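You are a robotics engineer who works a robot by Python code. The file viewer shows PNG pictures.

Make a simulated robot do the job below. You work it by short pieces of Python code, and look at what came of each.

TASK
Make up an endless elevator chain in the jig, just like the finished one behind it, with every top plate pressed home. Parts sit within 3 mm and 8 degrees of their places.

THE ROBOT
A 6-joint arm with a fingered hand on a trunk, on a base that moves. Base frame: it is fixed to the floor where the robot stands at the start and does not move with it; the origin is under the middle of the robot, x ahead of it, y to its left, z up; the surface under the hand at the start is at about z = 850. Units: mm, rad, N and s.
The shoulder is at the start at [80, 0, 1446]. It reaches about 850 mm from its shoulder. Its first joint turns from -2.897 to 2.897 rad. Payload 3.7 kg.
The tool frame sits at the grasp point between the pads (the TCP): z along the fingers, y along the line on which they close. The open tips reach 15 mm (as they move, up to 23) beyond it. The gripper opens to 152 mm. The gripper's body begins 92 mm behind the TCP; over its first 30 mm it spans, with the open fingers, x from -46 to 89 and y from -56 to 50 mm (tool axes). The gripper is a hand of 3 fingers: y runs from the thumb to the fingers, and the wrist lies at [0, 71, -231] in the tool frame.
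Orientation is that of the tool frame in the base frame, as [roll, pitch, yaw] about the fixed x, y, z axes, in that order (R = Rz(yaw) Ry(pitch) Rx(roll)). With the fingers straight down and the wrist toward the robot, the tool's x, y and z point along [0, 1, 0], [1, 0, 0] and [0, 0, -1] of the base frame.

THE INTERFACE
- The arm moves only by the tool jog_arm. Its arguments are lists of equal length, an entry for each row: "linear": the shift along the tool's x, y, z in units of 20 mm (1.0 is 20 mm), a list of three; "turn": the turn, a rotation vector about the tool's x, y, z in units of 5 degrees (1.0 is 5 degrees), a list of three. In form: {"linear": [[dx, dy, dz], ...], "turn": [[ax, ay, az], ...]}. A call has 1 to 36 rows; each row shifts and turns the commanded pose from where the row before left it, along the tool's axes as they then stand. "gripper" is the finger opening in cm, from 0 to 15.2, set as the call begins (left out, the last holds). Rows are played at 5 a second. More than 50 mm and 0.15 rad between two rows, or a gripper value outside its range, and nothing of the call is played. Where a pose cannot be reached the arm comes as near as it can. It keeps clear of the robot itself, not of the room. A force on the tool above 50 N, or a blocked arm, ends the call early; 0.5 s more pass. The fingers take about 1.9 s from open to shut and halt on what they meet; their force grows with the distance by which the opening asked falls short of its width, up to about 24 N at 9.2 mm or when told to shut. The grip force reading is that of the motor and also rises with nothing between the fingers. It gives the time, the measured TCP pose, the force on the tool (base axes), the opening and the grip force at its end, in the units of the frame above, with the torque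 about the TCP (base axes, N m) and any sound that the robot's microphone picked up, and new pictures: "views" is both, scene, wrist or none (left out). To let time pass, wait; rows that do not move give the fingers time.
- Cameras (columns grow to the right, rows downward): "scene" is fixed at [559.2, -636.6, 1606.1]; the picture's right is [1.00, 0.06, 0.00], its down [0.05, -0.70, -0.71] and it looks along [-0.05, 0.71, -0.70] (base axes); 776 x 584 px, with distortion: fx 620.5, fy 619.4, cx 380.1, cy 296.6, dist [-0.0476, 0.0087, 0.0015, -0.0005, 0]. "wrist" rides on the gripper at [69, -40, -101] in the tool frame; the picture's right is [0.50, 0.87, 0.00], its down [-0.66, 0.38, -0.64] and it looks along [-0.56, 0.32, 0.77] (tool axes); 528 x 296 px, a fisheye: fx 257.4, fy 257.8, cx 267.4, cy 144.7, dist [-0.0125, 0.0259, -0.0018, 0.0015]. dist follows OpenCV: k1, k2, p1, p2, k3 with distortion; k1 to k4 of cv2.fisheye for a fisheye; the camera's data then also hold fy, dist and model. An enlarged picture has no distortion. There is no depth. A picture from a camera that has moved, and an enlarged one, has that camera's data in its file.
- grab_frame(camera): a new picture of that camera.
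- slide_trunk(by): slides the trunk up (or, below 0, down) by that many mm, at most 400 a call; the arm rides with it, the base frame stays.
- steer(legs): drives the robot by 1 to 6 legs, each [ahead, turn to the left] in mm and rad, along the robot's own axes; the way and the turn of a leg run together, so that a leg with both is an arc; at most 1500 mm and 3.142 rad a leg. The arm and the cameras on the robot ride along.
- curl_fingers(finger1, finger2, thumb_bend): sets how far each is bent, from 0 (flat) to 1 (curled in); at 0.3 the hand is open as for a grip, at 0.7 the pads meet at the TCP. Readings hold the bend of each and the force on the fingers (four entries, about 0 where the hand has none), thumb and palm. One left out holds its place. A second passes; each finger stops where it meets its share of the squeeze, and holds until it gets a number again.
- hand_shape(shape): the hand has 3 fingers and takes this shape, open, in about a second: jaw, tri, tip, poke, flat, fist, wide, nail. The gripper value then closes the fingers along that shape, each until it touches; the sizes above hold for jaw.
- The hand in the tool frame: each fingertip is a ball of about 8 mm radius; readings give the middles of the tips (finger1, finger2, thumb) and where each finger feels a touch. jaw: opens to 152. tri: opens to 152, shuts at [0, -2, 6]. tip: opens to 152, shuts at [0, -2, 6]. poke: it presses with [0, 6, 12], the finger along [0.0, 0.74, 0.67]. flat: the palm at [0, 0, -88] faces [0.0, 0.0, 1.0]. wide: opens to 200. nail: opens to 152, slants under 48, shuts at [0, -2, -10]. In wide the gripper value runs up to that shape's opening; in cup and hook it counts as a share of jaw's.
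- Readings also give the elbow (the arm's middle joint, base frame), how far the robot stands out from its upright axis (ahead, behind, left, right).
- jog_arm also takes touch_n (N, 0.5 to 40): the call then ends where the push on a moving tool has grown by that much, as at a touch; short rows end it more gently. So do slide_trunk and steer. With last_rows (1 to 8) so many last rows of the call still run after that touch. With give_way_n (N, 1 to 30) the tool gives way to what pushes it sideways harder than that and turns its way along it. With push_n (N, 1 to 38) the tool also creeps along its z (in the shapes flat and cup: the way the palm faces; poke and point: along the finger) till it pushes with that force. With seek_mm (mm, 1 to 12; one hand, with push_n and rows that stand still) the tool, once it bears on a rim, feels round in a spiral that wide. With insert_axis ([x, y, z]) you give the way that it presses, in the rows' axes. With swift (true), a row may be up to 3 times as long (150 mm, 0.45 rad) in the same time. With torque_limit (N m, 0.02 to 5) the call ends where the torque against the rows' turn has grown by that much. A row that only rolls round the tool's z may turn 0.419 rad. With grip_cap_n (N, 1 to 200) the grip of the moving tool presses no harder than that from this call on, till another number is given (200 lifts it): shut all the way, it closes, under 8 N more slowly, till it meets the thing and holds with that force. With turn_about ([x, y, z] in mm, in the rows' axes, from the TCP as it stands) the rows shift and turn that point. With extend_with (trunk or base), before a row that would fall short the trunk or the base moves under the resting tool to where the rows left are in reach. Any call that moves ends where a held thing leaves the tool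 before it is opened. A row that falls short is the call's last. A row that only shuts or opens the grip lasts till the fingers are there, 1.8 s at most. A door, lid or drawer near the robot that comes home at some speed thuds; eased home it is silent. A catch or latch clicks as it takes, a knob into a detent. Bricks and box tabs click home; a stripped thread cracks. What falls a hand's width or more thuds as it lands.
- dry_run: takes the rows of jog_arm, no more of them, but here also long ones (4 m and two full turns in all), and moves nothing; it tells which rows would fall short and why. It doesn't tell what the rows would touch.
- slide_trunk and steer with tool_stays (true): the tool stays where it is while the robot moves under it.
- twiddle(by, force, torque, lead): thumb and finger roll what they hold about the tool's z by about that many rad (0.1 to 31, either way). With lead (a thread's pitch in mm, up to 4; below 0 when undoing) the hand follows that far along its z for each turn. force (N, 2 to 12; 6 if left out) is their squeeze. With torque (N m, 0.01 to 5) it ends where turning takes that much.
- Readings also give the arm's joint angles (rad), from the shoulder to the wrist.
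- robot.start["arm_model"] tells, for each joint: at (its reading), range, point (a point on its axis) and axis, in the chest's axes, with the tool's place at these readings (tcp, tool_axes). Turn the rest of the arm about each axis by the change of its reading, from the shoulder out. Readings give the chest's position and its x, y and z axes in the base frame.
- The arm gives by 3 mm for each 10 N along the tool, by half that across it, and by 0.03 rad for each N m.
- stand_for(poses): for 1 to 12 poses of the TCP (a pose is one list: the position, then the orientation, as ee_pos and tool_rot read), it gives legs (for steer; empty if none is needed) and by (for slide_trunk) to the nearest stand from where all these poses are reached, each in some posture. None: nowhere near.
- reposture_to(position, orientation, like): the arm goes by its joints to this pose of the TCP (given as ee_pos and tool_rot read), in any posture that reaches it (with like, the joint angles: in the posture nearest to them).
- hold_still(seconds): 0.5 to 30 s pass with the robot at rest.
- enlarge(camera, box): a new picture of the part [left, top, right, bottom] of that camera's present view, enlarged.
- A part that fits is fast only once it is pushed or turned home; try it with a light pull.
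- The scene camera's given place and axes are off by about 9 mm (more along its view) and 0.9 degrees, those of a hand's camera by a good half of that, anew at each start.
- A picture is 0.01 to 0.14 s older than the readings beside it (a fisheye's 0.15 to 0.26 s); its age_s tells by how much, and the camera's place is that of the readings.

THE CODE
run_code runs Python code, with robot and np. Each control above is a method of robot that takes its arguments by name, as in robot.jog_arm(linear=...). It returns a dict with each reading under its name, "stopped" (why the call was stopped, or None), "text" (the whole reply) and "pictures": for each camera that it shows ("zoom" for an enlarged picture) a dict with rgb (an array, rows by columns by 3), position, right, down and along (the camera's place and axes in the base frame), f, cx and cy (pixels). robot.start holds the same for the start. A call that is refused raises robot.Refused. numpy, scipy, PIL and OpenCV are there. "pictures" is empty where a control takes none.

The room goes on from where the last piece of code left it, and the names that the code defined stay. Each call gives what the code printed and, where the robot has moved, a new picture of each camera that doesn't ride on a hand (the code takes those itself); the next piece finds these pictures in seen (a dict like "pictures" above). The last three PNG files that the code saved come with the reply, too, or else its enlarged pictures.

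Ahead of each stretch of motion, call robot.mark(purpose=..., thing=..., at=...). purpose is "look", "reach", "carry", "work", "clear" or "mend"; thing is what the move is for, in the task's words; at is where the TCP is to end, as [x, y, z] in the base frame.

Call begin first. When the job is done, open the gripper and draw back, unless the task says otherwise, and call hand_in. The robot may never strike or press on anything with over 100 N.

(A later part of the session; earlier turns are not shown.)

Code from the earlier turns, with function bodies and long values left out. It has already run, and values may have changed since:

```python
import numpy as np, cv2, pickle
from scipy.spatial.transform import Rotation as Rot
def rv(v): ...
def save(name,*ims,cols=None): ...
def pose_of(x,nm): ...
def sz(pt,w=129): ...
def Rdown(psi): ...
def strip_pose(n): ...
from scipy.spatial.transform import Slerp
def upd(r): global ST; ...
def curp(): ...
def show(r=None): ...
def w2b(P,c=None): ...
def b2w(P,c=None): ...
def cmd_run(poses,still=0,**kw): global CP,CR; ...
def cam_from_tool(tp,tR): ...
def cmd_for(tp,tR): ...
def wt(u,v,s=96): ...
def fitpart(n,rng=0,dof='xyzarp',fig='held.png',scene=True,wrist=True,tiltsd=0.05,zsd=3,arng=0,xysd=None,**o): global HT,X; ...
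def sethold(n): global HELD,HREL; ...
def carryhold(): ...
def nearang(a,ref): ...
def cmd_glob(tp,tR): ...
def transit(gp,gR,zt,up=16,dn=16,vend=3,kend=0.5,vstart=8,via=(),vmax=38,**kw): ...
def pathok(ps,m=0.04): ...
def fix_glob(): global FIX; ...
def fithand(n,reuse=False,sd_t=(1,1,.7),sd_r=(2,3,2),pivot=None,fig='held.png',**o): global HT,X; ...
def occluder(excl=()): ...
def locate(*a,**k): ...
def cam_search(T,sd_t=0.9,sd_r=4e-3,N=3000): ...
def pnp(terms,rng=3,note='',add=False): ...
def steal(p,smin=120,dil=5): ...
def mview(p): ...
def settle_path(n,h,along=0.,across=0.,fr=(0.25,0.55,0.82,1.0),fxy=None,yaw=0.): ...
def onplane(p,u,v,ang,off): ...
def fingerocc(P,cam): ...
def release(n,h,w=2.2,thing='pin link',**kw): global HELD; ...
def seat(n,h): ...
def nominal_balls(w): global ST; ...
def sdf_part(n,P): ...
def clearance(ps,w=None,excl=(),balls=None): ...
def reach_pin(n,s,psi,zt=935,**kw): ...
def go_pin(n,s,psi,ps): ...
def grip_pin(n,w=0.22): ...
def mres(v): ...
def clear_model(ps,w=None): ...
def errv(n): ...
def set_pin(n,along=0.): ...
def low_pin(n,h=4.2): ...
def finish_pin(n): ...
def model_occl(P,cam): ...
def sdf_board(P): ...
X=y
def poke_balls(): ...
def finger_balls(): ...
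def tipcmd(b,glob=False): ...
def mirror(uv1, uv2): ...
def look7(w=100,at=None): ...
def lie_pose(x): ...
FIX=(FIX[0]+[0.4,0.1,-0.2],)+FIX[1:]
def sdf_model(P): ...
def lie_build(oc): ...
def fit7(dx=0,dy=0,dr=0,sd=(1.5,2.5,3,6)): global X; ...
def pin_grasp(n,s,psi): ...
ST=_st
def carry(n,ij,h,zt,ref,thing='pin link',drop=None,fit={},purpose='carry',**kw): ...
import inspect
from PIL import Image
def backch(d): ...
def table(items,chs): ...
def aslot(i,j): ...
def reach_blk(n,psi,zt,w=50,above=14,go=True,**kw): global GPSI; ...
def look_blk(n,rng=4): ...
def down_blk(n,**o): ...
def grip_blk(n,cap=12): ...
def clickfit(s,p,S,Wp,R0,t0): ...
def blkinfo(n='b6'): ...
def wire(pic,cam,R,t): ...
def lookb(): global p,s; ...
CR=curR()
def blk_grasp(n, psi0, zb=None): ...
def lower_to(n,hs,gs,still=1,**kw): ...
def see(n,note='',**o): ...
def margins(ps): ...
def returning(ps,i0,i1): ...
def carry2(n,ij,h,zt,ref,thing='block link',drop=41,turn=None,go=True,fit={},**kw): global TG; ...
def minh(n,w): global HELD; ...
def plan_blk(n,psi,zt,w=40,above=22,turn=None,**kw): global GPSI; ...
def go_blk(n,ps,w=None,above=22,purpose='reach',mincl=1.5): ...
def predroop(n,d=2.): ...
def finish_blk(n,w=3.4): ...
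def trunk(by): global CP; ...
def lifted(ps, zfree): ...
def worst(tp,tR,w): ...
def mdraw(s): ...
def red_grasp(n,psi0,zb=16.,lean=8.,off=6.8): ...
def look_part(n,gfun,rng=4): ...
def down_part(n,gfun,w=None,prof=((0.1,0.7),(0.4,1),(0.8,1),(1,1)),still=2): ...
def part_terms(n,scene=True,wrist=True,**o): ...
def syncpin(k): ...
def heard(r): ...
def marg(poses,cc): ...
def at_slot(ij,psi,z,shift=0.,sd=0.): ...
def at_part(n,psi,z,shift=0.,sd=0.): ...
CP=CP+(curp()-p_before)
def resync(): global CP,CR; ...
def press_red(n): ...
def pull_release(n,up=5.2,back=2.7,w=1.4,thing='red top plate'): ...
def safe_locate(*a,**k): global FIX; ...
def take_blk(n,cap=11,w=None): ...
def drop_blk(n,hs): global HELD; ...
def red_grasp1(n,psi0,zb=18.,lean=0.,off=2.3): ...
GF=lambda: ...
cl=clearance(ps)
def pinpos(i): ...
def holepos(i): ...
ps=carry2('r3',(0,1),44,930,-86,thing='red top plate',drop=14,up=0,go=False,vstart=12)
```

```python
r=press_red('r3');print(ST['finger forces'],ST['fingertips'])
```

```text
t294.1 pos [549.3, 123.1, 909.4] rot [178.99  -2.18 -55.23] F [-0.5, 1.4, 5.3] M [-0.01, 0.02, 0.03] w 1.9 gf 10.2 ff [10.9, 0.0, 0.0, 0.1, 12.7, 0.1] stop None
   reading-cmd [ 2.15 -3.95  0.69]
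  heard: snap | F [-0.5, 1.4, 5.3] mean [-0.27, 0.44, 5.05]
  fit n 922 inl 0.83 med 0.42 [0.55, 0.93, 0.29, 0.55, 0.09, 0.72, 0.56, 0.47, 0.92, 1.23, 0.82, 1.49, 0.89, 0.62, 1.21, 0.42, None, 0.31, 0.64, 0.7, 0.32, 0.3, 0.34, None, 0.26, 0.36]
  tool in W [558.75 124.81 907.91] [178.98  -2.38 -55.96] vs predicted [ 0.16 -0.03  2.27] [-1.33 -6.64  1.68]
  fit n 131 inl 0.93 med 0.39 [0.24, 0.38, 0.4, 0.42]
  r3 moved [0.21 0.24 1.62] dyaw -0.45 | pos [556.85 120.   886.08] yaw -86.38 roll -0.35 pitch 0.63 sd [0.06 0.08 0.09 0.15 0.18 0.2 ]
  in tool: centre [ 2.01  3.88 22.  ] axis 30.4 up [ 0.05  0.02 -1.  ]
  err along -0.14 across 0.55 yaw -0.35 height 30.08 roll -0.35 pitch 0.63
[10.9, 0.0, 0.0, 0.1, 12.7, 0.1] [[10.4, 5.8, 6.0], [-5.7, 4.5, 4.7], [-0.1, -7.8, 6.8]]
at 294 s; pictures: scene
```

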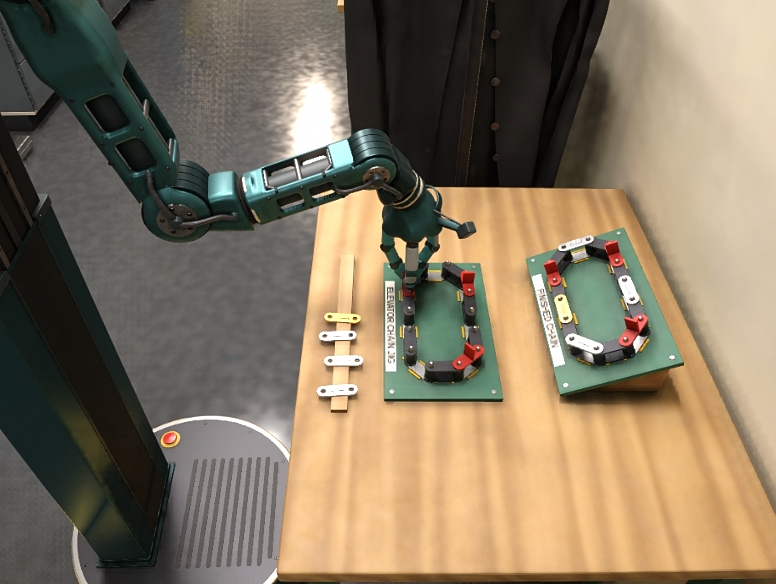

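```python
HP=29.9
print(pull_release('r3',up=5.5,back=2.8,w=1.6))
za=sz(np.array([455,35,858.]),110);zb=sz(np.array([460,-60,858.]),110);save('a.png',za['rgb'],zb['rgb'])
for n in('y1','t1','t2','t3'): fitpart(n,dof='xya',wrist=False,fig='p.png')
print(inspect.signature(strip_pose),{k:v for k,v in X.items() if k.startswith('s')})
```

```text
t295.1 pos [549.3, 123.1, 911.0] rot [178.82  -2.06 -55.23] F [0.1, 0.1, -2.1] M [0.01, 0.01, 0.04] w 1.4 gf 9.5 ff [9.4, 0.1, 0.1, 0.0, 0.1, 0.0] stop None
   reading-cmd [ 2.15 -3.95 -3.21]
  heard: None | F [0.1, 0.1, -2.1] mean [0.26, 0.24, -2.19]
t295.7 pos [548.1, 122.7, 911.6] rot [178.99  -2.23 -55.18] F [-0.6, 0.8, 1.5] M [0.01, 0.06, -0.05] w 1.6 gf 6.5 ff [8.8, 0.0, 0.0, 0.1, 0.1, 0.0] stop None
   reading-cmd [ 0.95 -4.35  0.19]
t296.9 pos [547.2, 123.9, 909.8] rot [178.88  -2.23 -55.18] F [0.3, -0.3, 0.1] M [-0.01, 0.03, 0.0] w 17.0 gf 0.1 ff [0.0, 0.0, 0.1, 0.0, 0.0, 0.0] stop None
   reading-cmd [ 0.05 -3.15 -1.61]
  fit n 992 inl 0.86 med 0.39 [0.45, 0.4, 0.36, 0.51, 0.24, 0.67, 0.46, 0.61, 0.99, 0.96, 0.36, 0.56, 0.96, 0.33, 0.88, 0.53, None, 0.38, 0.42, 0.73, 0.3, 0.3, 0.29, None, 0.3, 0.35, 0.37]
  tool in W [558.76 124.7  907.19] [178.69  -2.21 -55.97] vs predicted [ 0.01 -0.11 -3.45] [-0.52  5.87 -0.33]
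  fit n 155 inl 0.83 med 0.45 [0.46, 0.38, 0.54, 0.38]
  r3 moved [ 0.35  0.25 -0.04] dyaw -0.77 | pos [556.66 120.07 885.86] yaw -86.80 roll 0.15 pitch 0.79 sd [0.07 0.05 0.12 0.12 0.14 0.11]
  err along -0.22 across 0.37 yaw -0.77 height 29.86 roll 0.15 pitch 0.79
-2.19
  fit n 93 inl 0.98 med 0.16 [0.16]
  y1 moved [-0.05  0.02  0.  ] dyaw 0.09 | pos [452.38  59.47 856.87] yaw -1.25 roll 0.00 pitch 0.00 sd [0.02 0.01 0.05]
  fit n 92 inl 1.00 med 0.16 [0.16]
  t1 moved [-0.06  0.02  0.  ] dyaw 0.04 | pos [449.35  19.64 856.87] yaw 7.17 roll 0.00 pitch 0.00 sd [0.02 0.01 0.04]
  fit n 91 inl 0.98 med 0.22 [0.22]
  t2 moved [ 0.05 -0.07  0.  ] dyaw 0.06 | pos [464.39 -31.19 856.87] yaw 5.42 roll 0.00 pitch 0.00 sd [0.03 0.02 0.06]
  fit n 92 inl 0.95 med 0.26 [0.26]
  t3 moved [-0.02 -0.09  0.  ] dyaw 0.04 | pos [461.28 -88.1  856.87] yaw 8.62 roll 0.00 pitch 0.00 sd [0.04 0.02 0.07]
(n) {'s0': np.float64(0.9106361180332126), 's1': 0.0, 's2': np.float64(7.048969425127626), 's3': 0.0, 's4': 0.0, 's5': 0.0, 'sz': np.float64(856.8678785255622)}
at 297 s; pictures: scene, a.png, p.png
```

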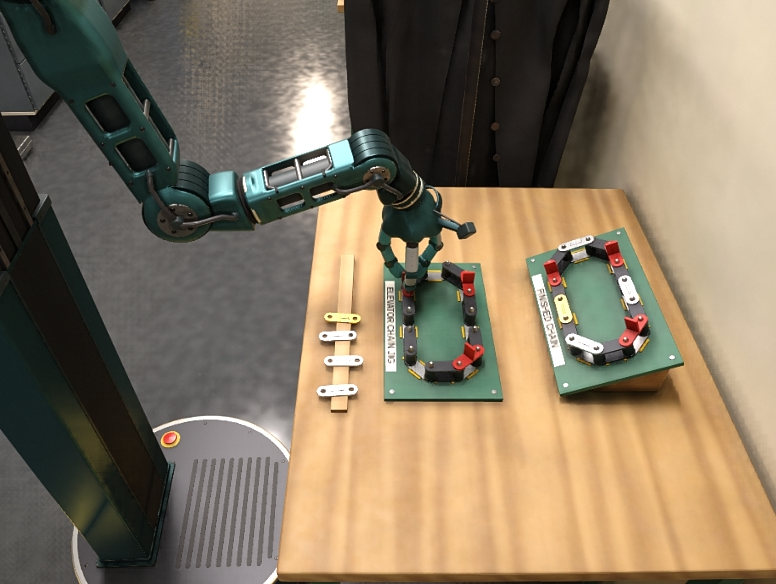

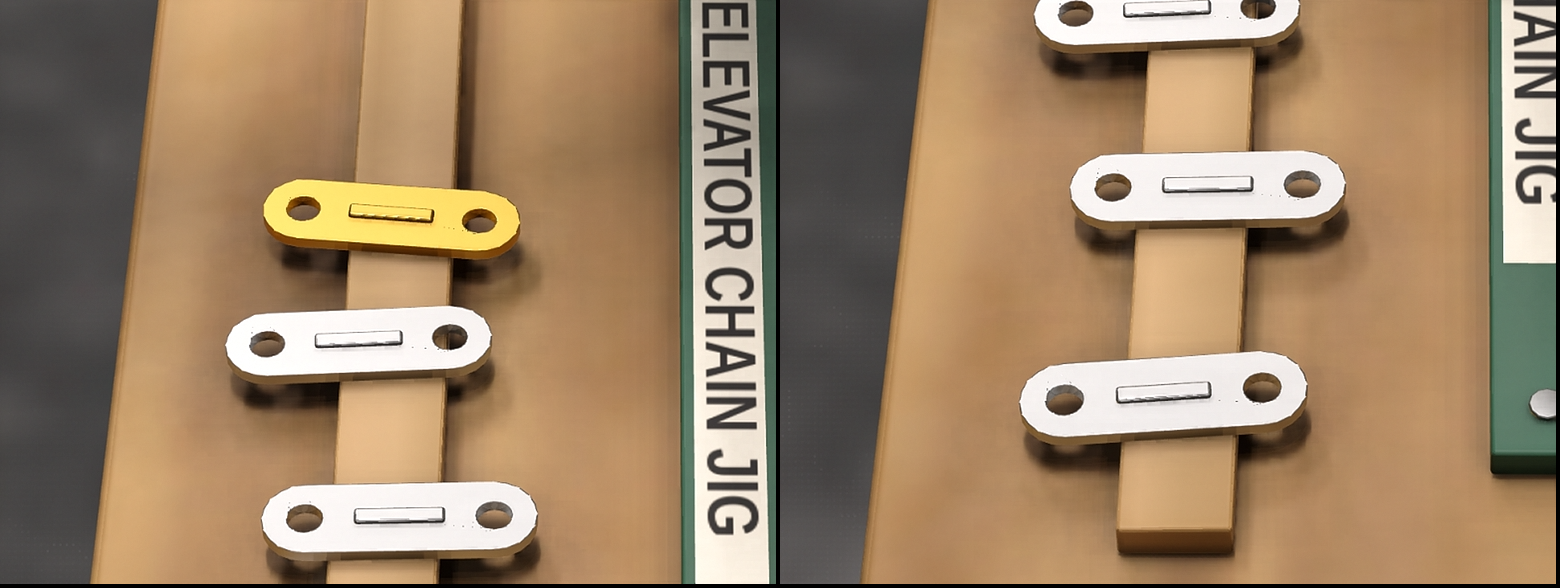

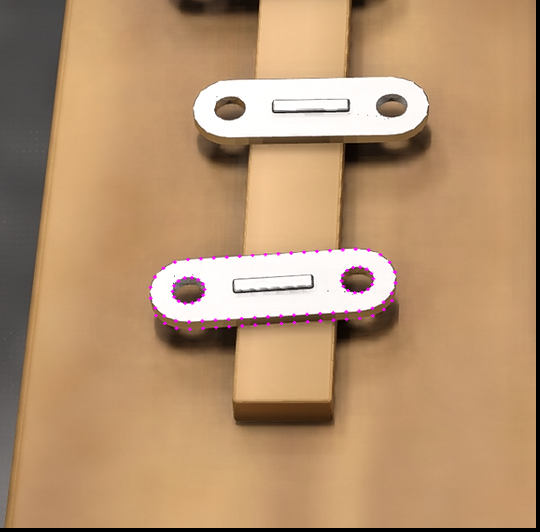

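```python
robot.mark(purpose='clear',thing='red top plate',at=(CP+[0,0,25]).tolist())
r=cmd_run([(CP+[0,0,d],CR) for d in(7,18,25)],grip_cap_n=4);print(ST['bend'],ST['fingertips'])
def curl(**k):
    upd(robot.curl_fingers(**k));show(ST);t_=np.array(ST['fingertips']);print('  bend',ST['bend'],'tips',t_.tolist(),'r',np.round(np.hypot(t_[:,0],t_[:,1]),1),'touch',ST.get('touch'),'heard',ST.get('heard'));return ST
robot.mark(purpose='reach',thing='white top plate',at=w2b(np.array([X['t1x']+24,X['t1y']+3,X['sz']+8])).tolist())
curl(finger2=0.38)
g=robot.grab_frame(camera='wrist')['pictures']['wrist'];save('a.png',cv2.resize(g['rgb'],None,fx=2,fy=2,interpolation=cv2.INTER_CUBIC),sz(b2w(curp())+[-20,10,20],160)['rgb'])
```

```text
t297.9 pos [547.6, 124.3, 936.1] rot [178.99  -2.23 -55.18] F [-0.9, -0.1, 0.0] M [0.01, 0.01, -0.02] w 16.7 gf 0.1 ff [0.1, 0.0, 0.0, 0.1, 0.0, 0.0] stop None
   reading-cmd [ 0.45 -2.75 -0.31]
[0.66, 0.66, 0.66] [[13.1, 8.0, 5.8], [-14.3, 7.8, 5.8], [0.5, -16.1, 7.1]]
t299.1 pos [547.6, 124.3, 935.9] rot [178.88  -2.23 -55.06] F [0.6, -0.1, 0.1] M [0.01, -0.02, -0.02] w 13.2 gf 0.0 ff [0.0, 0.1, 0.0, 0.1, 0.0, 0.1] stop None
  bend [0.66, 0.59, 0.66] tips [[13.1, 8.0, 5.8], [-23.7, 13.6, 7.8], [0.5, -16.1, 7.1]] r [15.3 27.3 16.1] touch None heard None
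at 299 s; pictures: scene, a.png
```

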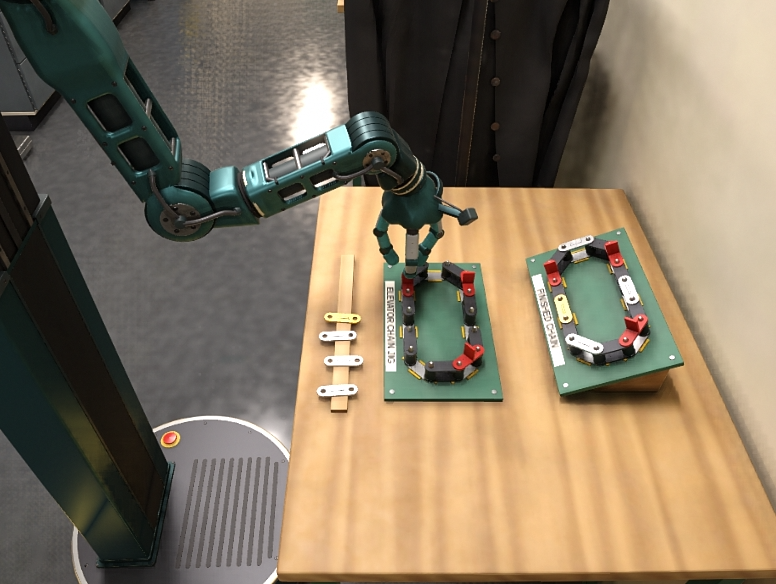

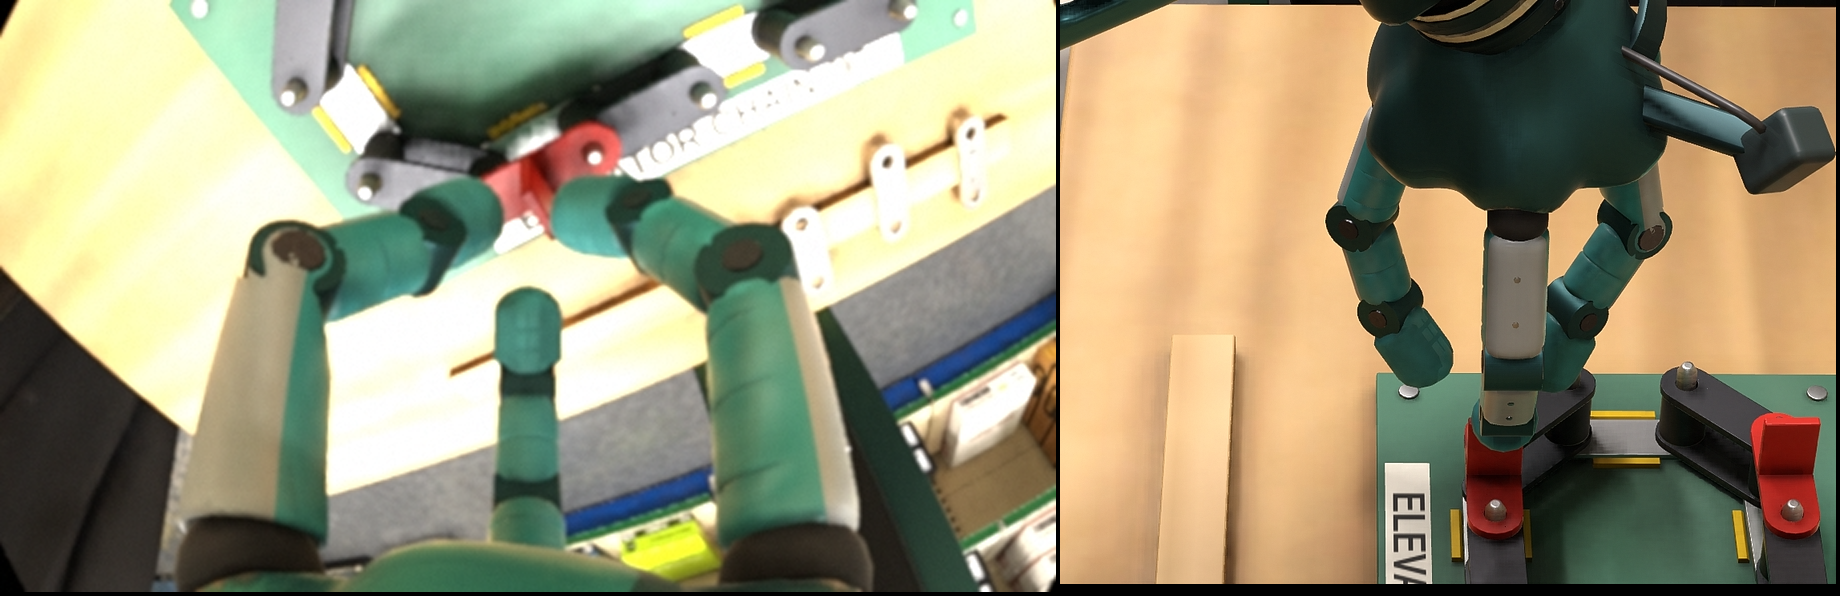

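```python
AZ={0:30,1:150,2:270}
def vgeom(si,tips=None):
    # plate frame (origin bottom centre, x toward the single finger) in the tool frame, from the two notch fingers
    t_=np.array(ST['fingertips'] if tips is None else tips,float);o=[i for i in range(3) if i!=si]
    return t_[si],t_[o[0]],t_[o[1]]
def v_grasp(n,si,psi0,rV=16.,zS=6.,zV=6.,dz=1.8,gap=0.6,z0=None):
    a=X[n+'a'];off={0:-30,1:-150,2:90}[si];d=nearang(a,np.radians(psi0+off));psi=d-np.radians(off)
    e=np.array([np.cos(d),np.sin(d),0]);lat=0.866*rV;xV=X['P']/2+np.sqrt(17.7**2-lat**2)+gap
    et=np.array([np.cos(np.radians(AZ[si])),np.sin(np.radians(AZ[si])),0])
    tl=np.arctan2(zS-zV,xV+38.6);tR=rv(np.cross(e,[0,0,1])*tl)@Rdown(psi)
    mid=np.array([X[n+'x'],X[n+'y'],(X['sz'] if z0 is None else z0)+dz])-xV*e
    return mid-tR@(-rV/2*et+[0,0,zV]),tR,si
GF=lambda:v_grasp('t1',1,-23,zS=10)
tp,tR,sf=GF();print(tp,np.degrees(Rot.from_matrix(tR).as_euler('xyz')));print(tp+tR@[-62*.866,31,10]-[0,0,X['sz']],tp+tR@[13.9,8,6]-[0,0,X['sz']])
gp,gR=cmd_glob(tp+[0,0,24],tR)
ps=transit(gp,gR,903,up=0,dn=4,vend=4,via=[(CP[0]-30,CP[1]-25,CP[2]-1)],vstart=12);print(np.round([np.r_[p,np.degrees(Rot.from_matrix(R).as_euler('xyz'))] for p,R in ps]));pathok(ps);cl=clearance(ps);assert cl[0][1][0]>2
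r=cmd_run(ps,still=3,grip_cap_n=10);print(ST['bend'],ST['fingertips']);fix_glob();locate('over t1',rng=4)
```

```text
[473.99  22.73 865.11] [178.39   2.79 -22.87]
[412.02  14.94   1.74] [483.35   9.92   1.8 ]
 path: rows 10 margins [2.59 1.16 0.69 2.2  0.34 0.21] elbow x 116 maxdq 0.15
[[543. 123. 936. 179.  -2. -54.]
 [532. 113. 935. 179.  -2. -52.]
 [519.  99. 932. 178.  -1. -47.]
 [505.  83. 927. 178.   0. -40.]
 [493.  66. 921. 178.   1. -34.]
 [482.  49. 914. 178.   2. -28.]
 [472.  34. 907. 178.   3. -24.]
 [466.  24. 901. 178.   3. -22.]
 [464.  23. 895. 178.   3. -22.]
 [464.  23. 892. 178.   3. -22.]]
 clearance: [('r3', (1.6, 3, 'hand')), ('t1', (13.8, 10, 'hand')), ('y1', (15.7, 10, 'hand')), ('p5', (22.7, 4, 'hand'))]
Traceback (most recent call last):
  File "code196", line 16, in <module>
    ps=transit(gp,gR,903,up=0,dn=4,vend=4,via=[(CP[0]-30,CP[1]-25,CP[2]-1)],vstart=12);print(np.round([np.r_[p,np.degrees(Rot.from_matrix(R).as_euler('xyz'))] for p,R in ps]));pathok(ps);cl=clearance(ps);assert cl[0][1][0]>2
                                                                                                                                                                                                                   ^^^^^^^^^^^^^
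AssertionError
at 299 s; pictures: none, as the robot has not moved
```

```python
ps=transit(gp,gR,903,up=0,dn=4,vend=4,via=[(CP[0]-48,CP[1]-35,CP[2]+2)],vstart=12);pathok(ps);cl=clearance(ps);assert cl[0][1][0]>4
r=cmd_run(ps,still=3,grip_cap_n=10);print(ST['bend'],ST['fingertips']);fix_glob();locate('over t1',rng=4)
g=robot.grab_frame(camera='wrist')['pictures']['wrist'];save('a.png',cv2.resize(g['rgb'],None,fx=2,fy=2,interpolation=cv2.INTER_CUBIC),sz(pose_of(X,'t1')[1]+[0,0,20],130)['rgb'])
```

```text
path: rows 10 margins [2.59 1.16 0.66 2.2  0.34 0.21] elbow x 116 maxdq 0.15
 clearance: [('r3', (4.3, 3, 'hand')), ('t1', (13.8, 10, 'hand')), ('y1', (15.7, 10, 'hand')), ('p5', (26.0, 2, 'hand'))]
t301.8 pos [464.5, 18.8, 888.7] rot [178.53   2.64 -21.94] F [-0.8, -0.2, 0.0] M [-0.01, -0.01, 0.01] w 13.2 gf 0.1 ff [0.1, 0.0, 0.1, 0.0, 0.0, 0.1] stop None
   reading-cmd [ 0.21 -3.72 -2.83]
[0.66, 0.38, 0.65] [[13.1, 8.0, 5.8], [-59.5, 34.3, 6.1], [0.5, -16.1, 7.1]]
  fit n 310 inl 0.96 med 0.28 [0.33, 0.25, 0.37, 0.26, 0.5, 0.24, 0.36, 0.29]
  tool in W [473.53  20.72 887.2 ] [178.45   2.68 -22.64] vs predicted [-0.46 -2.01 -1.91] [ 0.3  -2.28  4.03]
at 302 s; pictures: scene, a.png
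```

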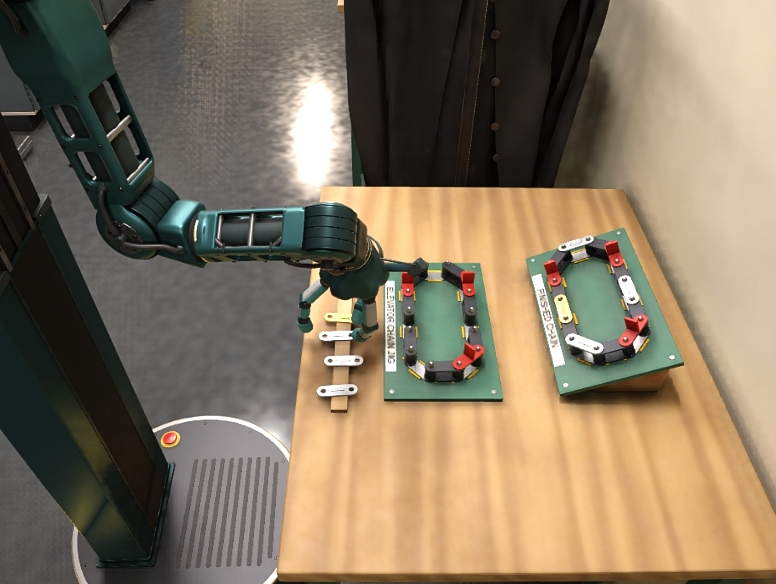

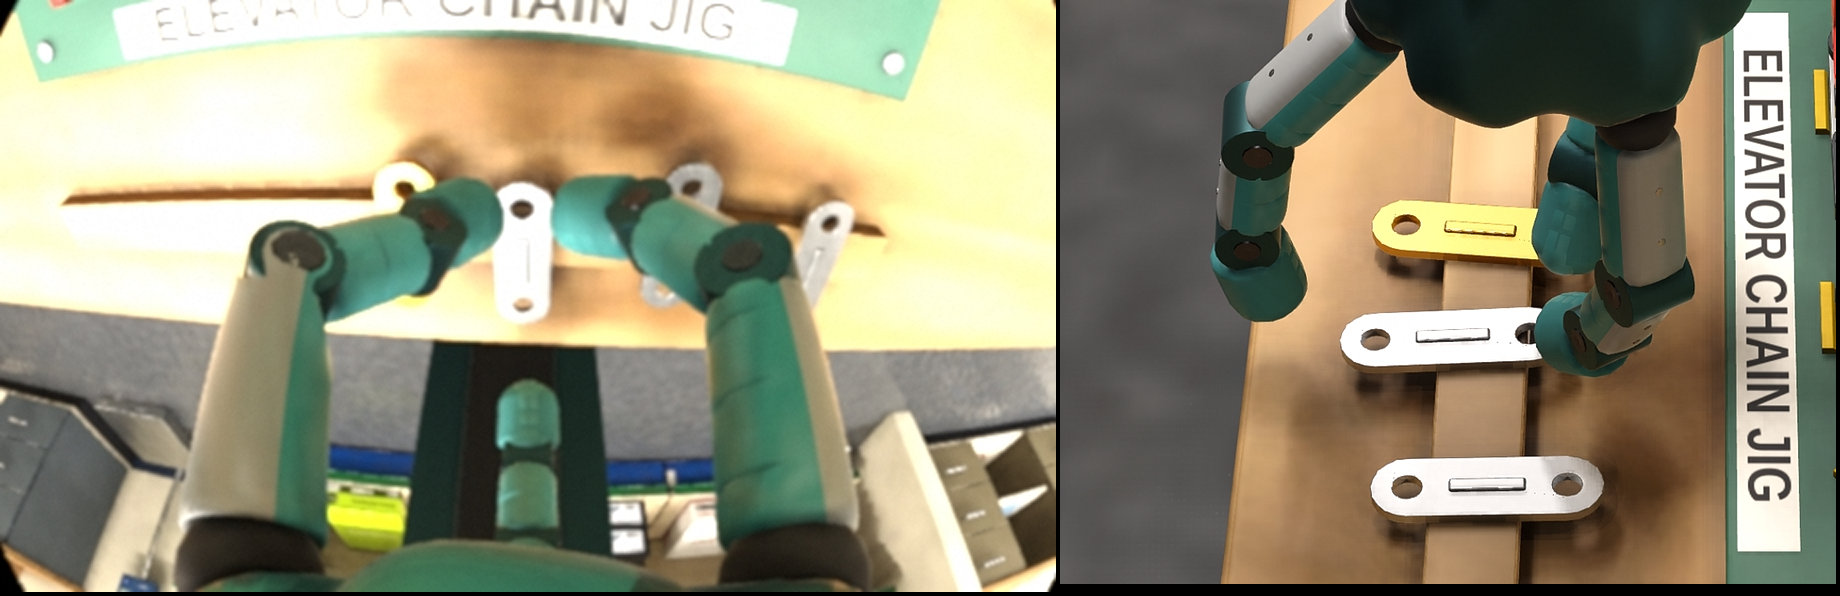

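```python
GF=lambda:v_grasp('t1',1,-23,zS=6.1,zV=6.2,gap=2.2,dz=2.0)
def tips_in(n):
    R,t=pose_of(X,n)
    for k,f in enumerate(ST['fingertips']):
        q=R.T@(FIX[0]+FIX[1]@f-t);d=np.hypot(max(abs(q[0])-X['P']/2,0),q[1])-9.5;print('   tip',k,'in plate',np.round(q,1),'centre-to-edge %.1f'%d)
look_part('t1',GF)
down_part('t1',GF,None,prof=((0.15,0.7),(0.45,1),(0.8,1),(0.95,1),(1,1)),still=3)
fithand('t1',pivot=(0,0,0),sd_t=(.6,.6,.4),sd_r=(.5,.5,.8));tips_in('t1')
save('a.png',wt(268,140,130)['rgb'],sz(pose_of(X,'t1')[1]+[0,0,10],100)['rgb'])
```

```text
fit n 305 inl 0.93 med 0.30 [0.22, 0.46, 0.26, 0.42, 0.36, 0.32, 0.35, 0.3]
  tool in W [473.54  20.62 887.2 ] [178.58   2.74 -22.7 ] vs predicted [ 0.01 -0.11  0.01] [ 2.51  0.23 -1.14]
  fit n 135 inl 0.98 med 0.18 [0.2, 0.15]
  t1 moved [ 0.03 -0.03  0.08] dyaw -0.02 | pos [449.38  19.6  856.95] yaw 7.15 roll 0.17 pitch -0.02 sd [0.02 0.01 0.02 0.04 0.11 0.04]
  to go [  1.71   2.23 -22.15] [ 0.26 -3.16 -0.19]
 clearance: [('t1', (-0.8, 5, 'hand')), ('y1', (0.4, 5, 'hand')), ('t2', (12.4, 5, 'hand')), ('b1', (43.3, 5, 'hand'))]
 model clearance 206 at row 3
Traceback (most recent call last):
  File "code198", line 7, in <module>
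    down_part('t1',GF,None,prof=((0.15,0.7),(0.45,1),(0.8,1),(0.95,1),(1,1)),still=3)
    ~~~~~~~~~^^^^^^^^^^^^^^^^^^^^^^^^^^^^^^^^^^^^^^^^^^^^^^^^^^^^^^^^^^^^^^^^^^^^^^^^
  File "code150", line 4, in down_part
    cl=clearance(ps,w);cm=clear_model(ps[1:],w);assert all(c[1][0]>1 for c in cl if c[0]!=n) and cm>1;pathok(ps)
                                                       ^^^^^^^^^^^^^^^^^^^^^^^^^^^^^^^^^^^^^^^^^^^^^^
AssertionError
at 302 s; pictures: held.png
```

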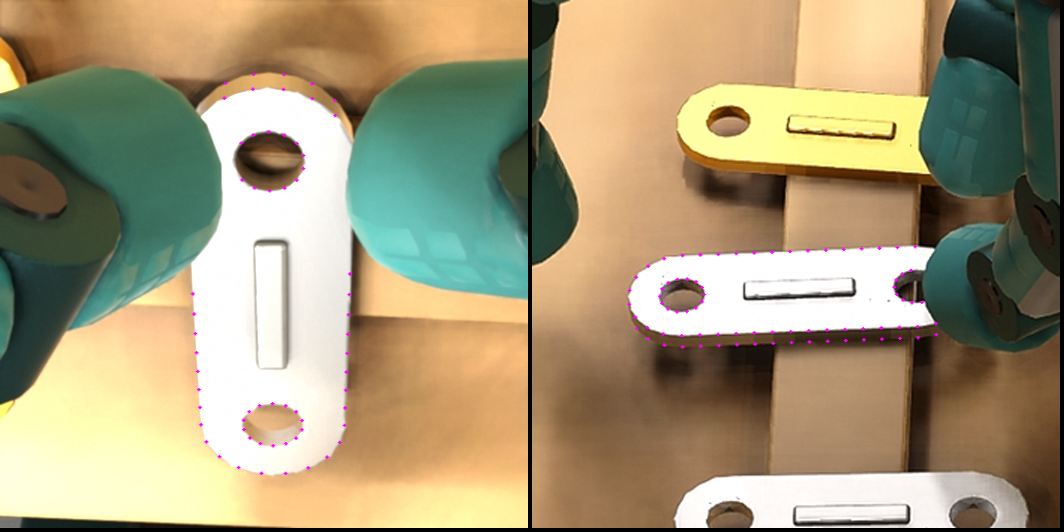

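```python
def down_part(n,gfun,w=None,prof=((0.1,0.7),(0.4,1),(0.8,1),(1,1)),still=2,mincl=0.,**kw):
    tp,tR,sf=gfun();p0=FIX[0];sl=Slerp([0,1],Rot.from_matrix([FIX[1],tR]))
    ps=[cmd_for(p0+(tp-p0)*[g,g,f],sl(g).as_matrix()) for f,g in prof]
    cl=clearance(ps,w);assert all(c[1][0]>mincl for c in cl if c[0]!=n);pathok(ps)
    r=cmd_run(ps,still=still,**({} if w is None else dict(gripper=w/10)),**kw);assert not r['stopped']
    locate('at '+n);tp,tR,sf=gfun();print('  off',tp-FIX[0],np.degrees(Rot.from_matrix(tR@FIX[1].T).as_rotvec()))
down_part('t1',GF,None,prof=((0.12,0.6),(0.4,1),(0.72,1),(0.92,1),(1,1)),still=3)
fithand('t1',pivot=(0,0,0),sd_t=(.6,.6,.4),sd_r=(.5,.5,.8));tips_in('t1')
save('a.png',wt(268,140,130)['rgb'],sz(pose_of(X,'t1')[1]+[0,0,10],100)['rgb'])
```

```text
clearance: [('t1', (-0.8, 5, 'hand')), ('y1', (0.4, 5, 'hand')), ('t2', (12.4, 5, 'hand')), ('b1', (43.3, 5, 'hand'))]
t303.5 pos [467.0, 23.1, 867.3] rot [-179.85   -0.17  -22.4 ] F [-0.9, -0.5, -0.1] M [0.02, 0.02, -0.01] w 13.2 gf 0.0 ff [0.1, 0.0, 0.0, 0.0, 0.1, 0.0] stop None
   reading-cmd [ 1.07 -1.67 -2.31]
  fit n 306 inl 0.92 med 0.31 [0.26, 0.47, 0.26, 0.42, 0.08, 0.4, 0.35, 0.29]
  tool in W [474.28  23.29 864.49] [179.79  -0.03 -23.13] vs predicted [-0.97  0.44 -0.57] [-3.79  2.24 -4.93]
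  off [ 0.97 -0.44  0.57] [ 0.22 -0.13  0.28]
  fit n 153 inl 0.97 med 0.18 [0.25, 0.13]
  t1 moved [ 0.01 -0.03  0.02] dyaw 0.07 | pos [449.39  19.58 856.97] yaw 7.22 roll 0.16 pitch 0.06 sd [0.02 0.01 0.02 0.03 0.11 0.04]
   tip 0 in plate [ 32.4 -13.    1.8] centre-to-edge 7.9
   tip 1 in plate [-43.5   1.    1.5] centre-to-edge 13.2
   tip 2 in plate [33.7 14.2  0.4] centre-to-edge 9.6
at 304 s; pictures: scene, held.png, a.png
```

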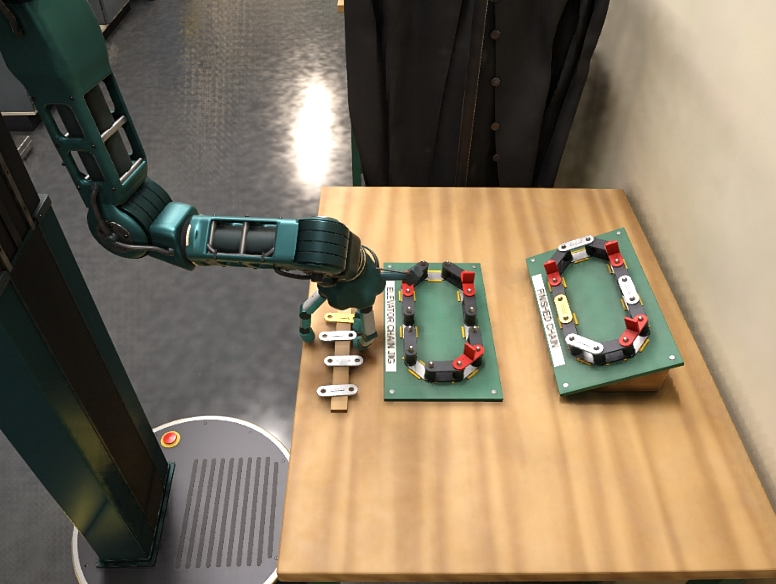

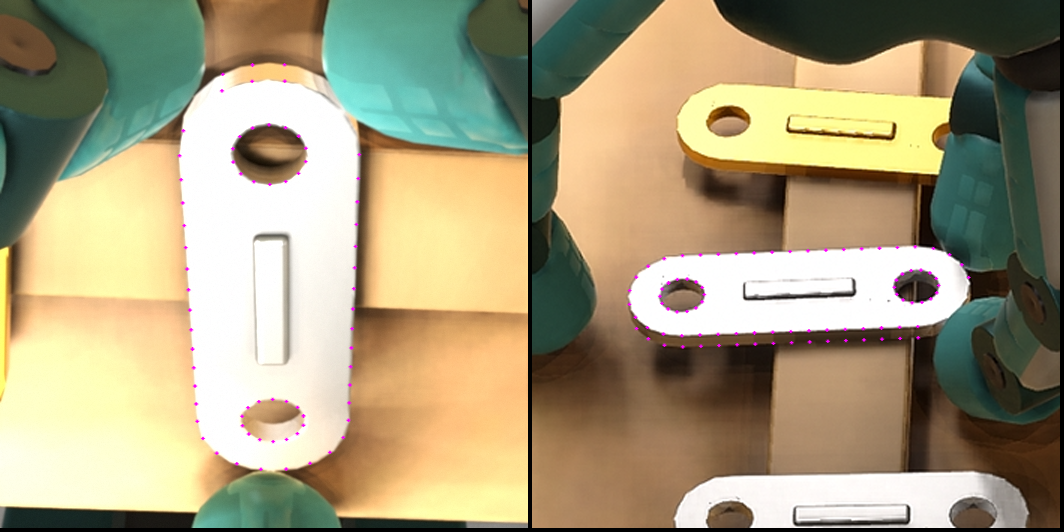

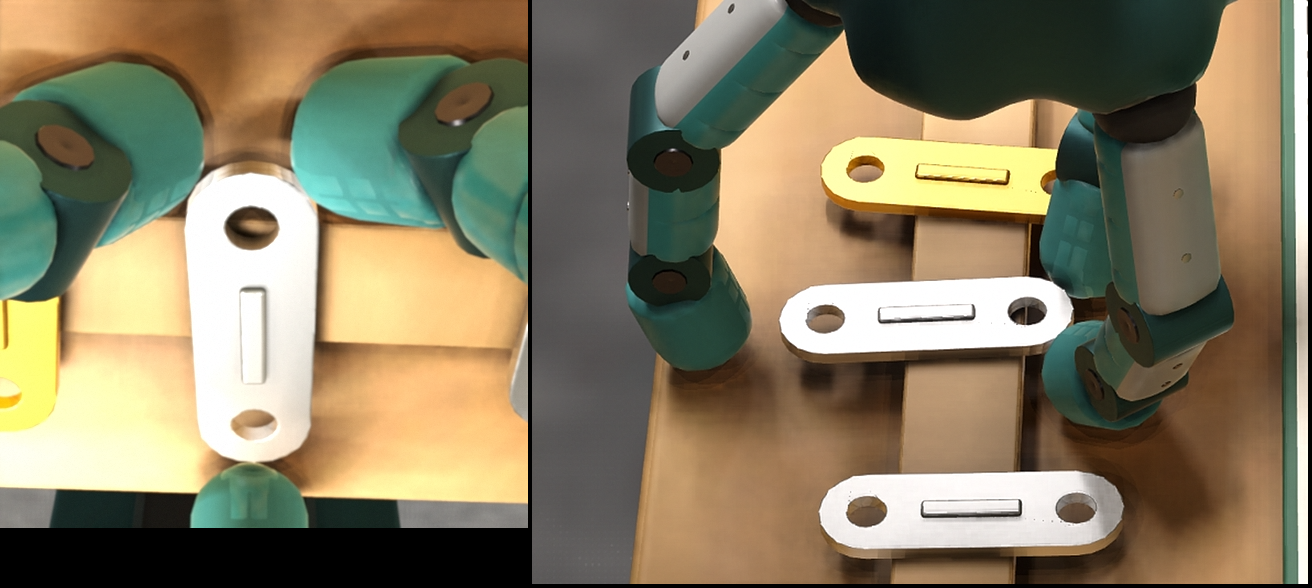

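```python
tp,tR,sf=GF();d=tp-FIX[0];e_=np.array([np.cos(X['t1a']),np.sin(X['t1a']),0]);d=d-e_*(d@e_)
r=cmd_run([cmd_for(FIX[0]+d,FIX[1])],still=0,grip_cap_n=5)
curl(finger2=0.43)
locate('t1 pinched',excl=['t1']);fithand('t1',pivot=(0,0,1.5),sd_t=(1,.6,.6),sd_r=(2,1.5,1));tips_in('t1')
```

```text
t304.0 pos [466.4, 21.7, 867.8] rot [-179.85   -0.17  -22.4 ] F [-0.2, -0.3, 0.2] M [0.0, 0.02, 0.02] w 13.2 gf 0.1 ff [0.1, 0.1, 0.0, 0.0, 0.0, 0.0] stop None
   reading-cmd [ 0.39 -2.52 -2.37]
t304.9 pos [466.4, 21.6, 867.8] rot [-179.85   -0.17  -22.4 ] F [-0.3, -0.3, -0.4] M [0.02, -0.01, 0.0] w 13.2 gf 0.1 ff [0.1, 0.3, 0.0, 0.0, 0.1, 0.0] stop None
  bend [0.66, 0.42, 0.65] tips [[13.1, 8.0, 5.8], [-53.2, 30.7, 7.1], [0.5, -16.1, 7.1]] r [15.3 61.4 16.1] touch None heard None
  fit n 195 inl 0.95 med 0.33 [0.34, 0.38, 0.29, 0.3, 0.3]
  tool in W [474.36  22.17 865.67] [179.98  -0.1  -23.28] vs predicted [ 0.01 -0.57  0.61] [ 2.54 -2.4  -2.51]
  fit n 139 inl 0.84 med 0.34 [0.28, 0.43]
  t1 moved [ 0.7  -0.02 -0.04] dyaw -0.14 | pos [450.09  19.56 856.94] yaw 7.08 roll -0.04 pitch 0.12 sd [0.05 0.02 0.04 0.07 0.23 0.08]
   tip 0 in plate [ 31.7 -13.9   3. ] centre-to-edge 8.1
   tip 1 in plate [-37.   -0.    1.5] centre-to-edge 6.6
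   tip 2 in plate [33.  13.2  1.7] centre-to-edge 8.4
at 305 s; pictures: scene, held.png
```

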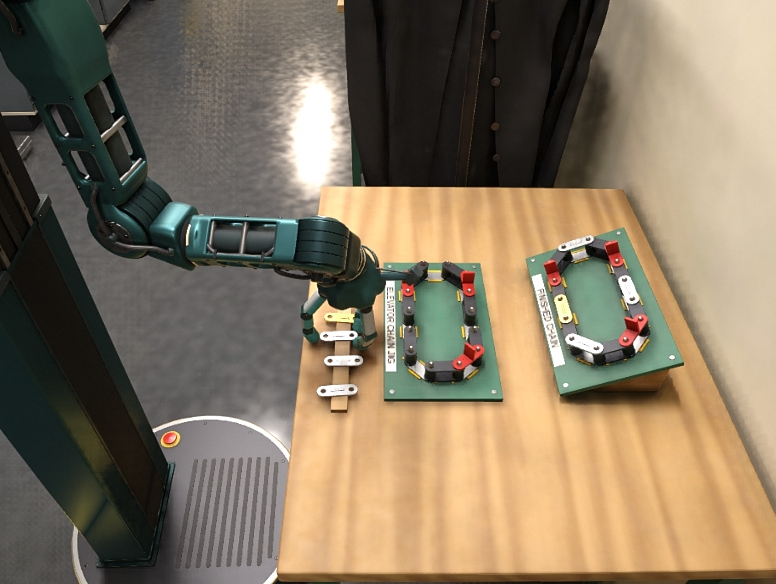

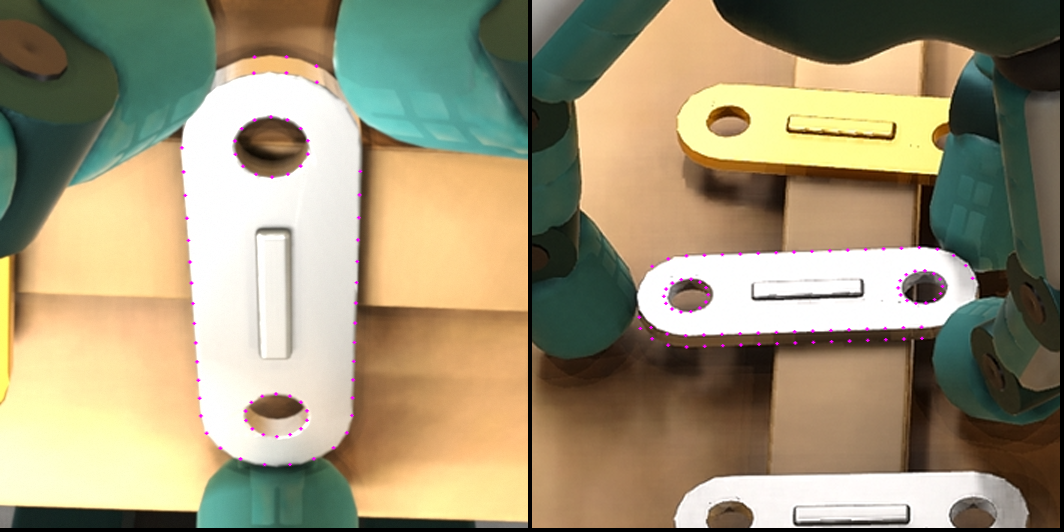

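```python
curl(finger2=0.447)
locate('t1 pinched',excl=['t1']);fithand('t1',pivot=(0,0,1.5),sd_t=(1,.6,.6),sd_r=(2,1.5,1));tips_in('t1')
```

```text
t306.0 pos [466.4, 21.6, 867.8] rot [-179.85   -0.17  -22.4 ] F [0.9, -0.1, 1.3] M [0.03, 0.02, 0.02] w 14.1 gf 1.0 ff [0.4, 1.4, 0.0, 0.0, 0.6, 0.0] stop None
  bend [0.65, 0.44, 0.65] tips [[15.4, 8.8, 6.3], [-50.5, 29.2, 6.6], [-0.3, -16.8, 5.8]] r [17.7 58.3 16.8] touch [[8.2, 4.7, 5.9], [-44.4, 26.2, 6.1], [-1.1, -9.3, 5.9]] heard None
  fit n 190 inl 0.96 med 0.30 [0.29, 0.35, 0.34, 0.31, 0.25]
  tool in W [474.25  22.15 865.62] [179.99  -0.08 -23.29] vs predicted [-0.11 -0.02 -0.05] [ 0.42  0.28 -0.18]
  fit n 150 inl 0.94 med 0.26 [0.35, 0.24]
  t1 moved [2.66 0.08 0.39] dyaw -0.48 | pos [452.75  19.64 857.33] yaw 6.60 roll 0.08 pitch 0.35 sd [0.03 0.01 0.03 0.05 0.17 0.07]
   tip 0 in plate [ 30.6 -15.3   2.2] centre-to-edge 8.6
   tip 1 in plate [-36.7  -0.1   1.4] centre-to-edge 6.3
   tip 2 in plate [29.7 14.7  2.6] centre-to-edge 7.7
at 306 s; pictures: scene, held.png
```

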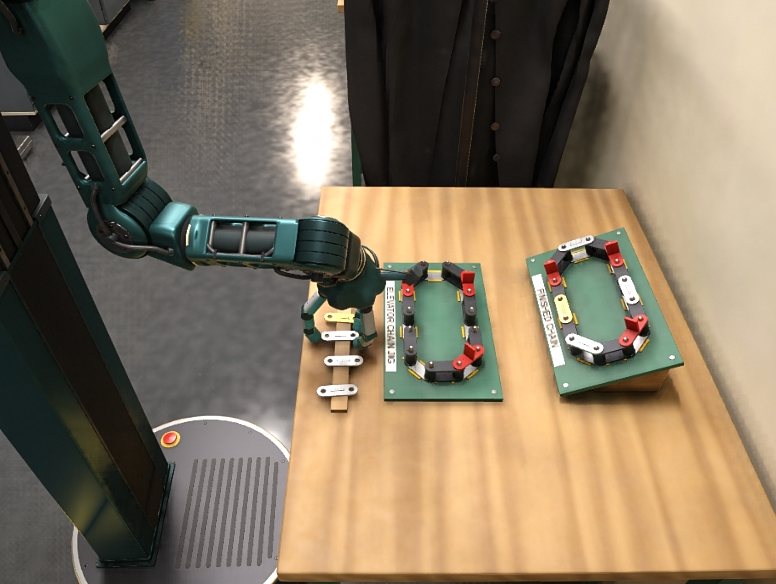

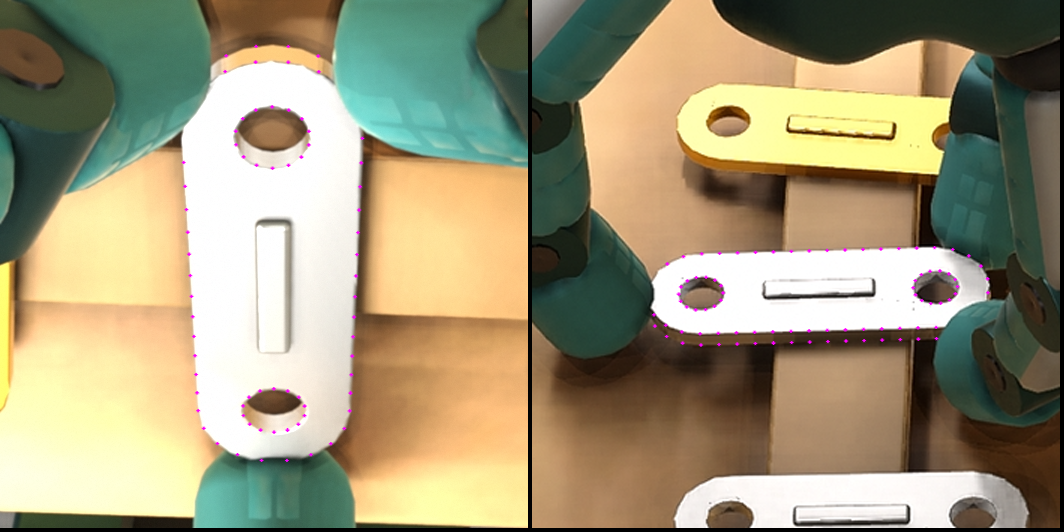

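```python
curl(finger1=0.672,thumb_bend=0.672,finger2=0.447)
locate('t1 pinched',excl=['t1']);fithand('t1',pivot=(0,0,1.5),sd_t=(1,.6,.6),sd_r=(2,1.5,1));tips_in('t1')
```

```text
t306.9 pos [466.6, 21.7, 868.1] rot [-179.85   -0.17  -22.4 ] F [-0.2, 0.7, 0.4] M [-0.04, -0.01, 0.01] w 12.2 gf 3.6 ff [1.8, 2.2, 0.0, 0.1, 2.7, 0.0] stop None
  bend [0.65, 0.44, 0.68] tips [[14.5, 8.2, 7.1], [-51.1, 29.6, 6.1], [0.3, -15.1, 7.2]] r [16.7 59.1 15.1] touch [[8.1, 4.9, 6.6], [-45.6, 25.3, 6.4], [-0.1, -7.9, 6.9]] heard None
  fit n 195 inl 0.94 med 0.35 [0.46, 0.52, 0.28, 0.29, 0.3]
  tool in W [474.45  22.4  866.04] [-179.93   -0.18  -23.24] vs predicted [0.2  0.25 0.43] [ 0.55 -2.16  0.85]
  fit n 146 inl 0.99 med 0.23 [0.38, 0.17]
  t1 moved [-0.03 -0.13 -0.21] dyaw -0.34 | pos [452.72  19.5  857.12] yaw 6.26 roll 0.20 pitch 1.15 sd [0.02 0.01 0.02 0.05 0.14 0.06]
   tip 0 in plate [ 30.5 -13.8   2.5] centre-to-edge 7.3
   tip 1 in plate [-37.2  -0.1   1.9] centre-to-edge 6.8
   tip 2 in plate [29.6 13.5  2.3] centre-to-edge 6.6
at 307 s; pictures: scene, held.png
```

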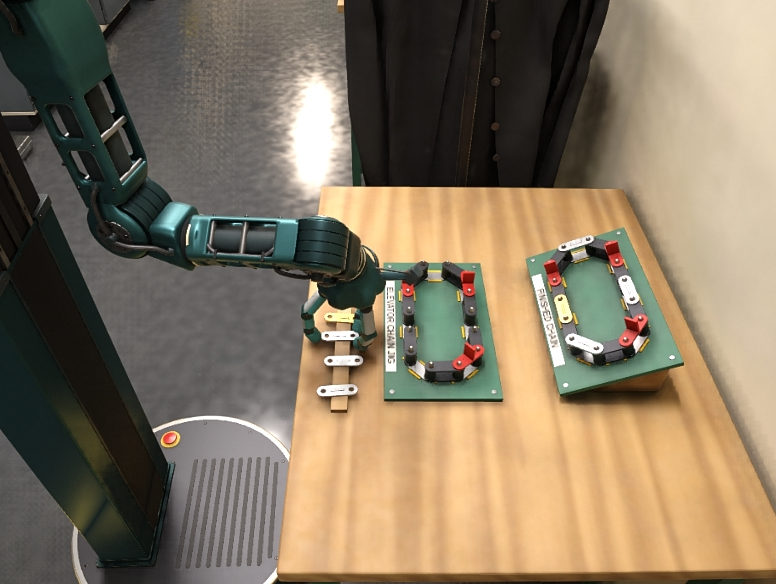

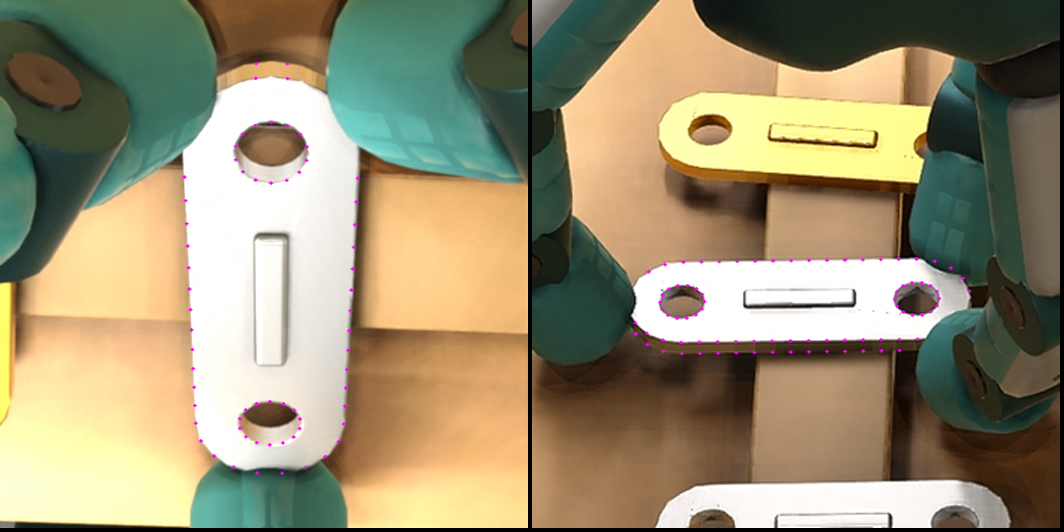

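```python
sethold('t1')
robot.mark(purpose='carry',thing='white top plate',at=w2b(np.r_[aslot(12,13)[0]+[22,2],X['jz']+44]).tolist())
r=cmd_run([(CP+[0,0,d],CR) for d in(2,7,14,20)],still=2);print(ST['fingertips'],ST.get('touch'))
locate('t1 lifted');fithand('t1',pivot=(0,0,1.5),sd_t=(.8,.6,1),sd_r=(2,1.5,1));sethold('t1');tips_in('t1')
ps=carry2('t1',(12,13),46,939,4,thing='white top plate',drop=10,up=10,dn=14,go=False,vmax=30);print(np.round([np.r_[p,np.degrees(Rot.from_matrix(R).as_euler('xyz'))] for p,R in ps]))
```

```text
in tool: centre [-18.85  11.25   8.85] axis -29.5 up [ 0.02 -0.01 -1.  ]
t308.2 pos [468.2, 20.8, 887.5] rot [-179.85   -0.17  -22.4 ] F [0.7, 0.3, 0.4] M [0.0, -0.01, 0.03] w 12.2 gf 2.2 ff [1.8, 2.2, 0.0, 0.1, 2.3, 0.0] stop None
   reading-cmd [ 2.19 -3.42 -2.67]
[[14.5, 8.2, 7.1], [-51.1, 29.6, 6.1], [0.3, -15.1, 7.2]] [[8.3, 4.7, 6.8], [-45.4, 26.0, 6.3], [-0.8, -8.3, 7.9]]
  fit n 186 inl 0.91 med 0.30 [0.44, 0.31, 0.26, 0.32, 0.27]
  tool in W [475.41  22.02 885.49] [-179.97   -0.26  -23.26] vs predicted [ 0.97 -0.39 -0.75] [-1.18 -1.06 -0.38]
  fit n 146 inl 0.95 med 0.30 [0.44, 0.18]
  t1 moved [-0.18 -0.24 -0.3 ] dyaw -0.18 | pos [453.5   18.88 876.25] yaw 6.05 roll -0.49 pitch 1.42 sd [0.04 0.02 0.03 0.06 0.2  0.08]
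  in tool: centre [-18.92  11.54   9.15] axis -29.3 up [ 0.02 -0.02 -1.  ]
   tip 0 in plate [ 30.7 -13.5   2.9] centre-to-edge 7.2
   tip 1 in plate [-37.  -0.   2.] centre-to-edge 6.6
   tip 2 in plate [29.7 13.8  2.9] centre-to-edge 6.9
 goal [610.95 176.27 913.98] [-178.83   -1.22  -24.51]
 path: rows 14 margins [2.59 1.13 0.61 2.19 0.29 0.77] elbow x 106 maxdq 0.10
 clearance: [('p1', (7.8, 13, 'hand')), ('r3', (8.1, 6, 'hand')), ('r1', (8.4, 13, 'hand')), ('b7', (10.1, 13, 'hand'))]
 model clearance 90 at row 13
[[ 466.   24.  896.  180.    0.  -22.]
 [ 466.   24.  913.  180.    0.  -22.]
 [ 471.   29.  935.  180.    0.  -22.]
 [ 490.   50.  939. -180.   -0.  -22.]
 [ 510.   70.  939. -180.   -0.  -23.]
 [ 529.   91.  939. -180.   -1.  -23.]
 [ 549.  111.  939. -179.   -1.  -24.]
 [ 569.  132.  939. -179.   -1.  -24.]
 [ 588.  152.  939. -179.   -1.  -24.]
 [ 603.  168.  935. -179.   -1.  -24.]
 [ 610.  175.  929. -179.   -1.  -25.]
 [ 611.  176.  922. -179.   -1.  -25.]
 [ 611.  176.  917. -179.   -1.  -25.]
 [ 611.  176.  914. -179.   -1.  -25.]]
at 308 s; pictures: scene, held.png
```

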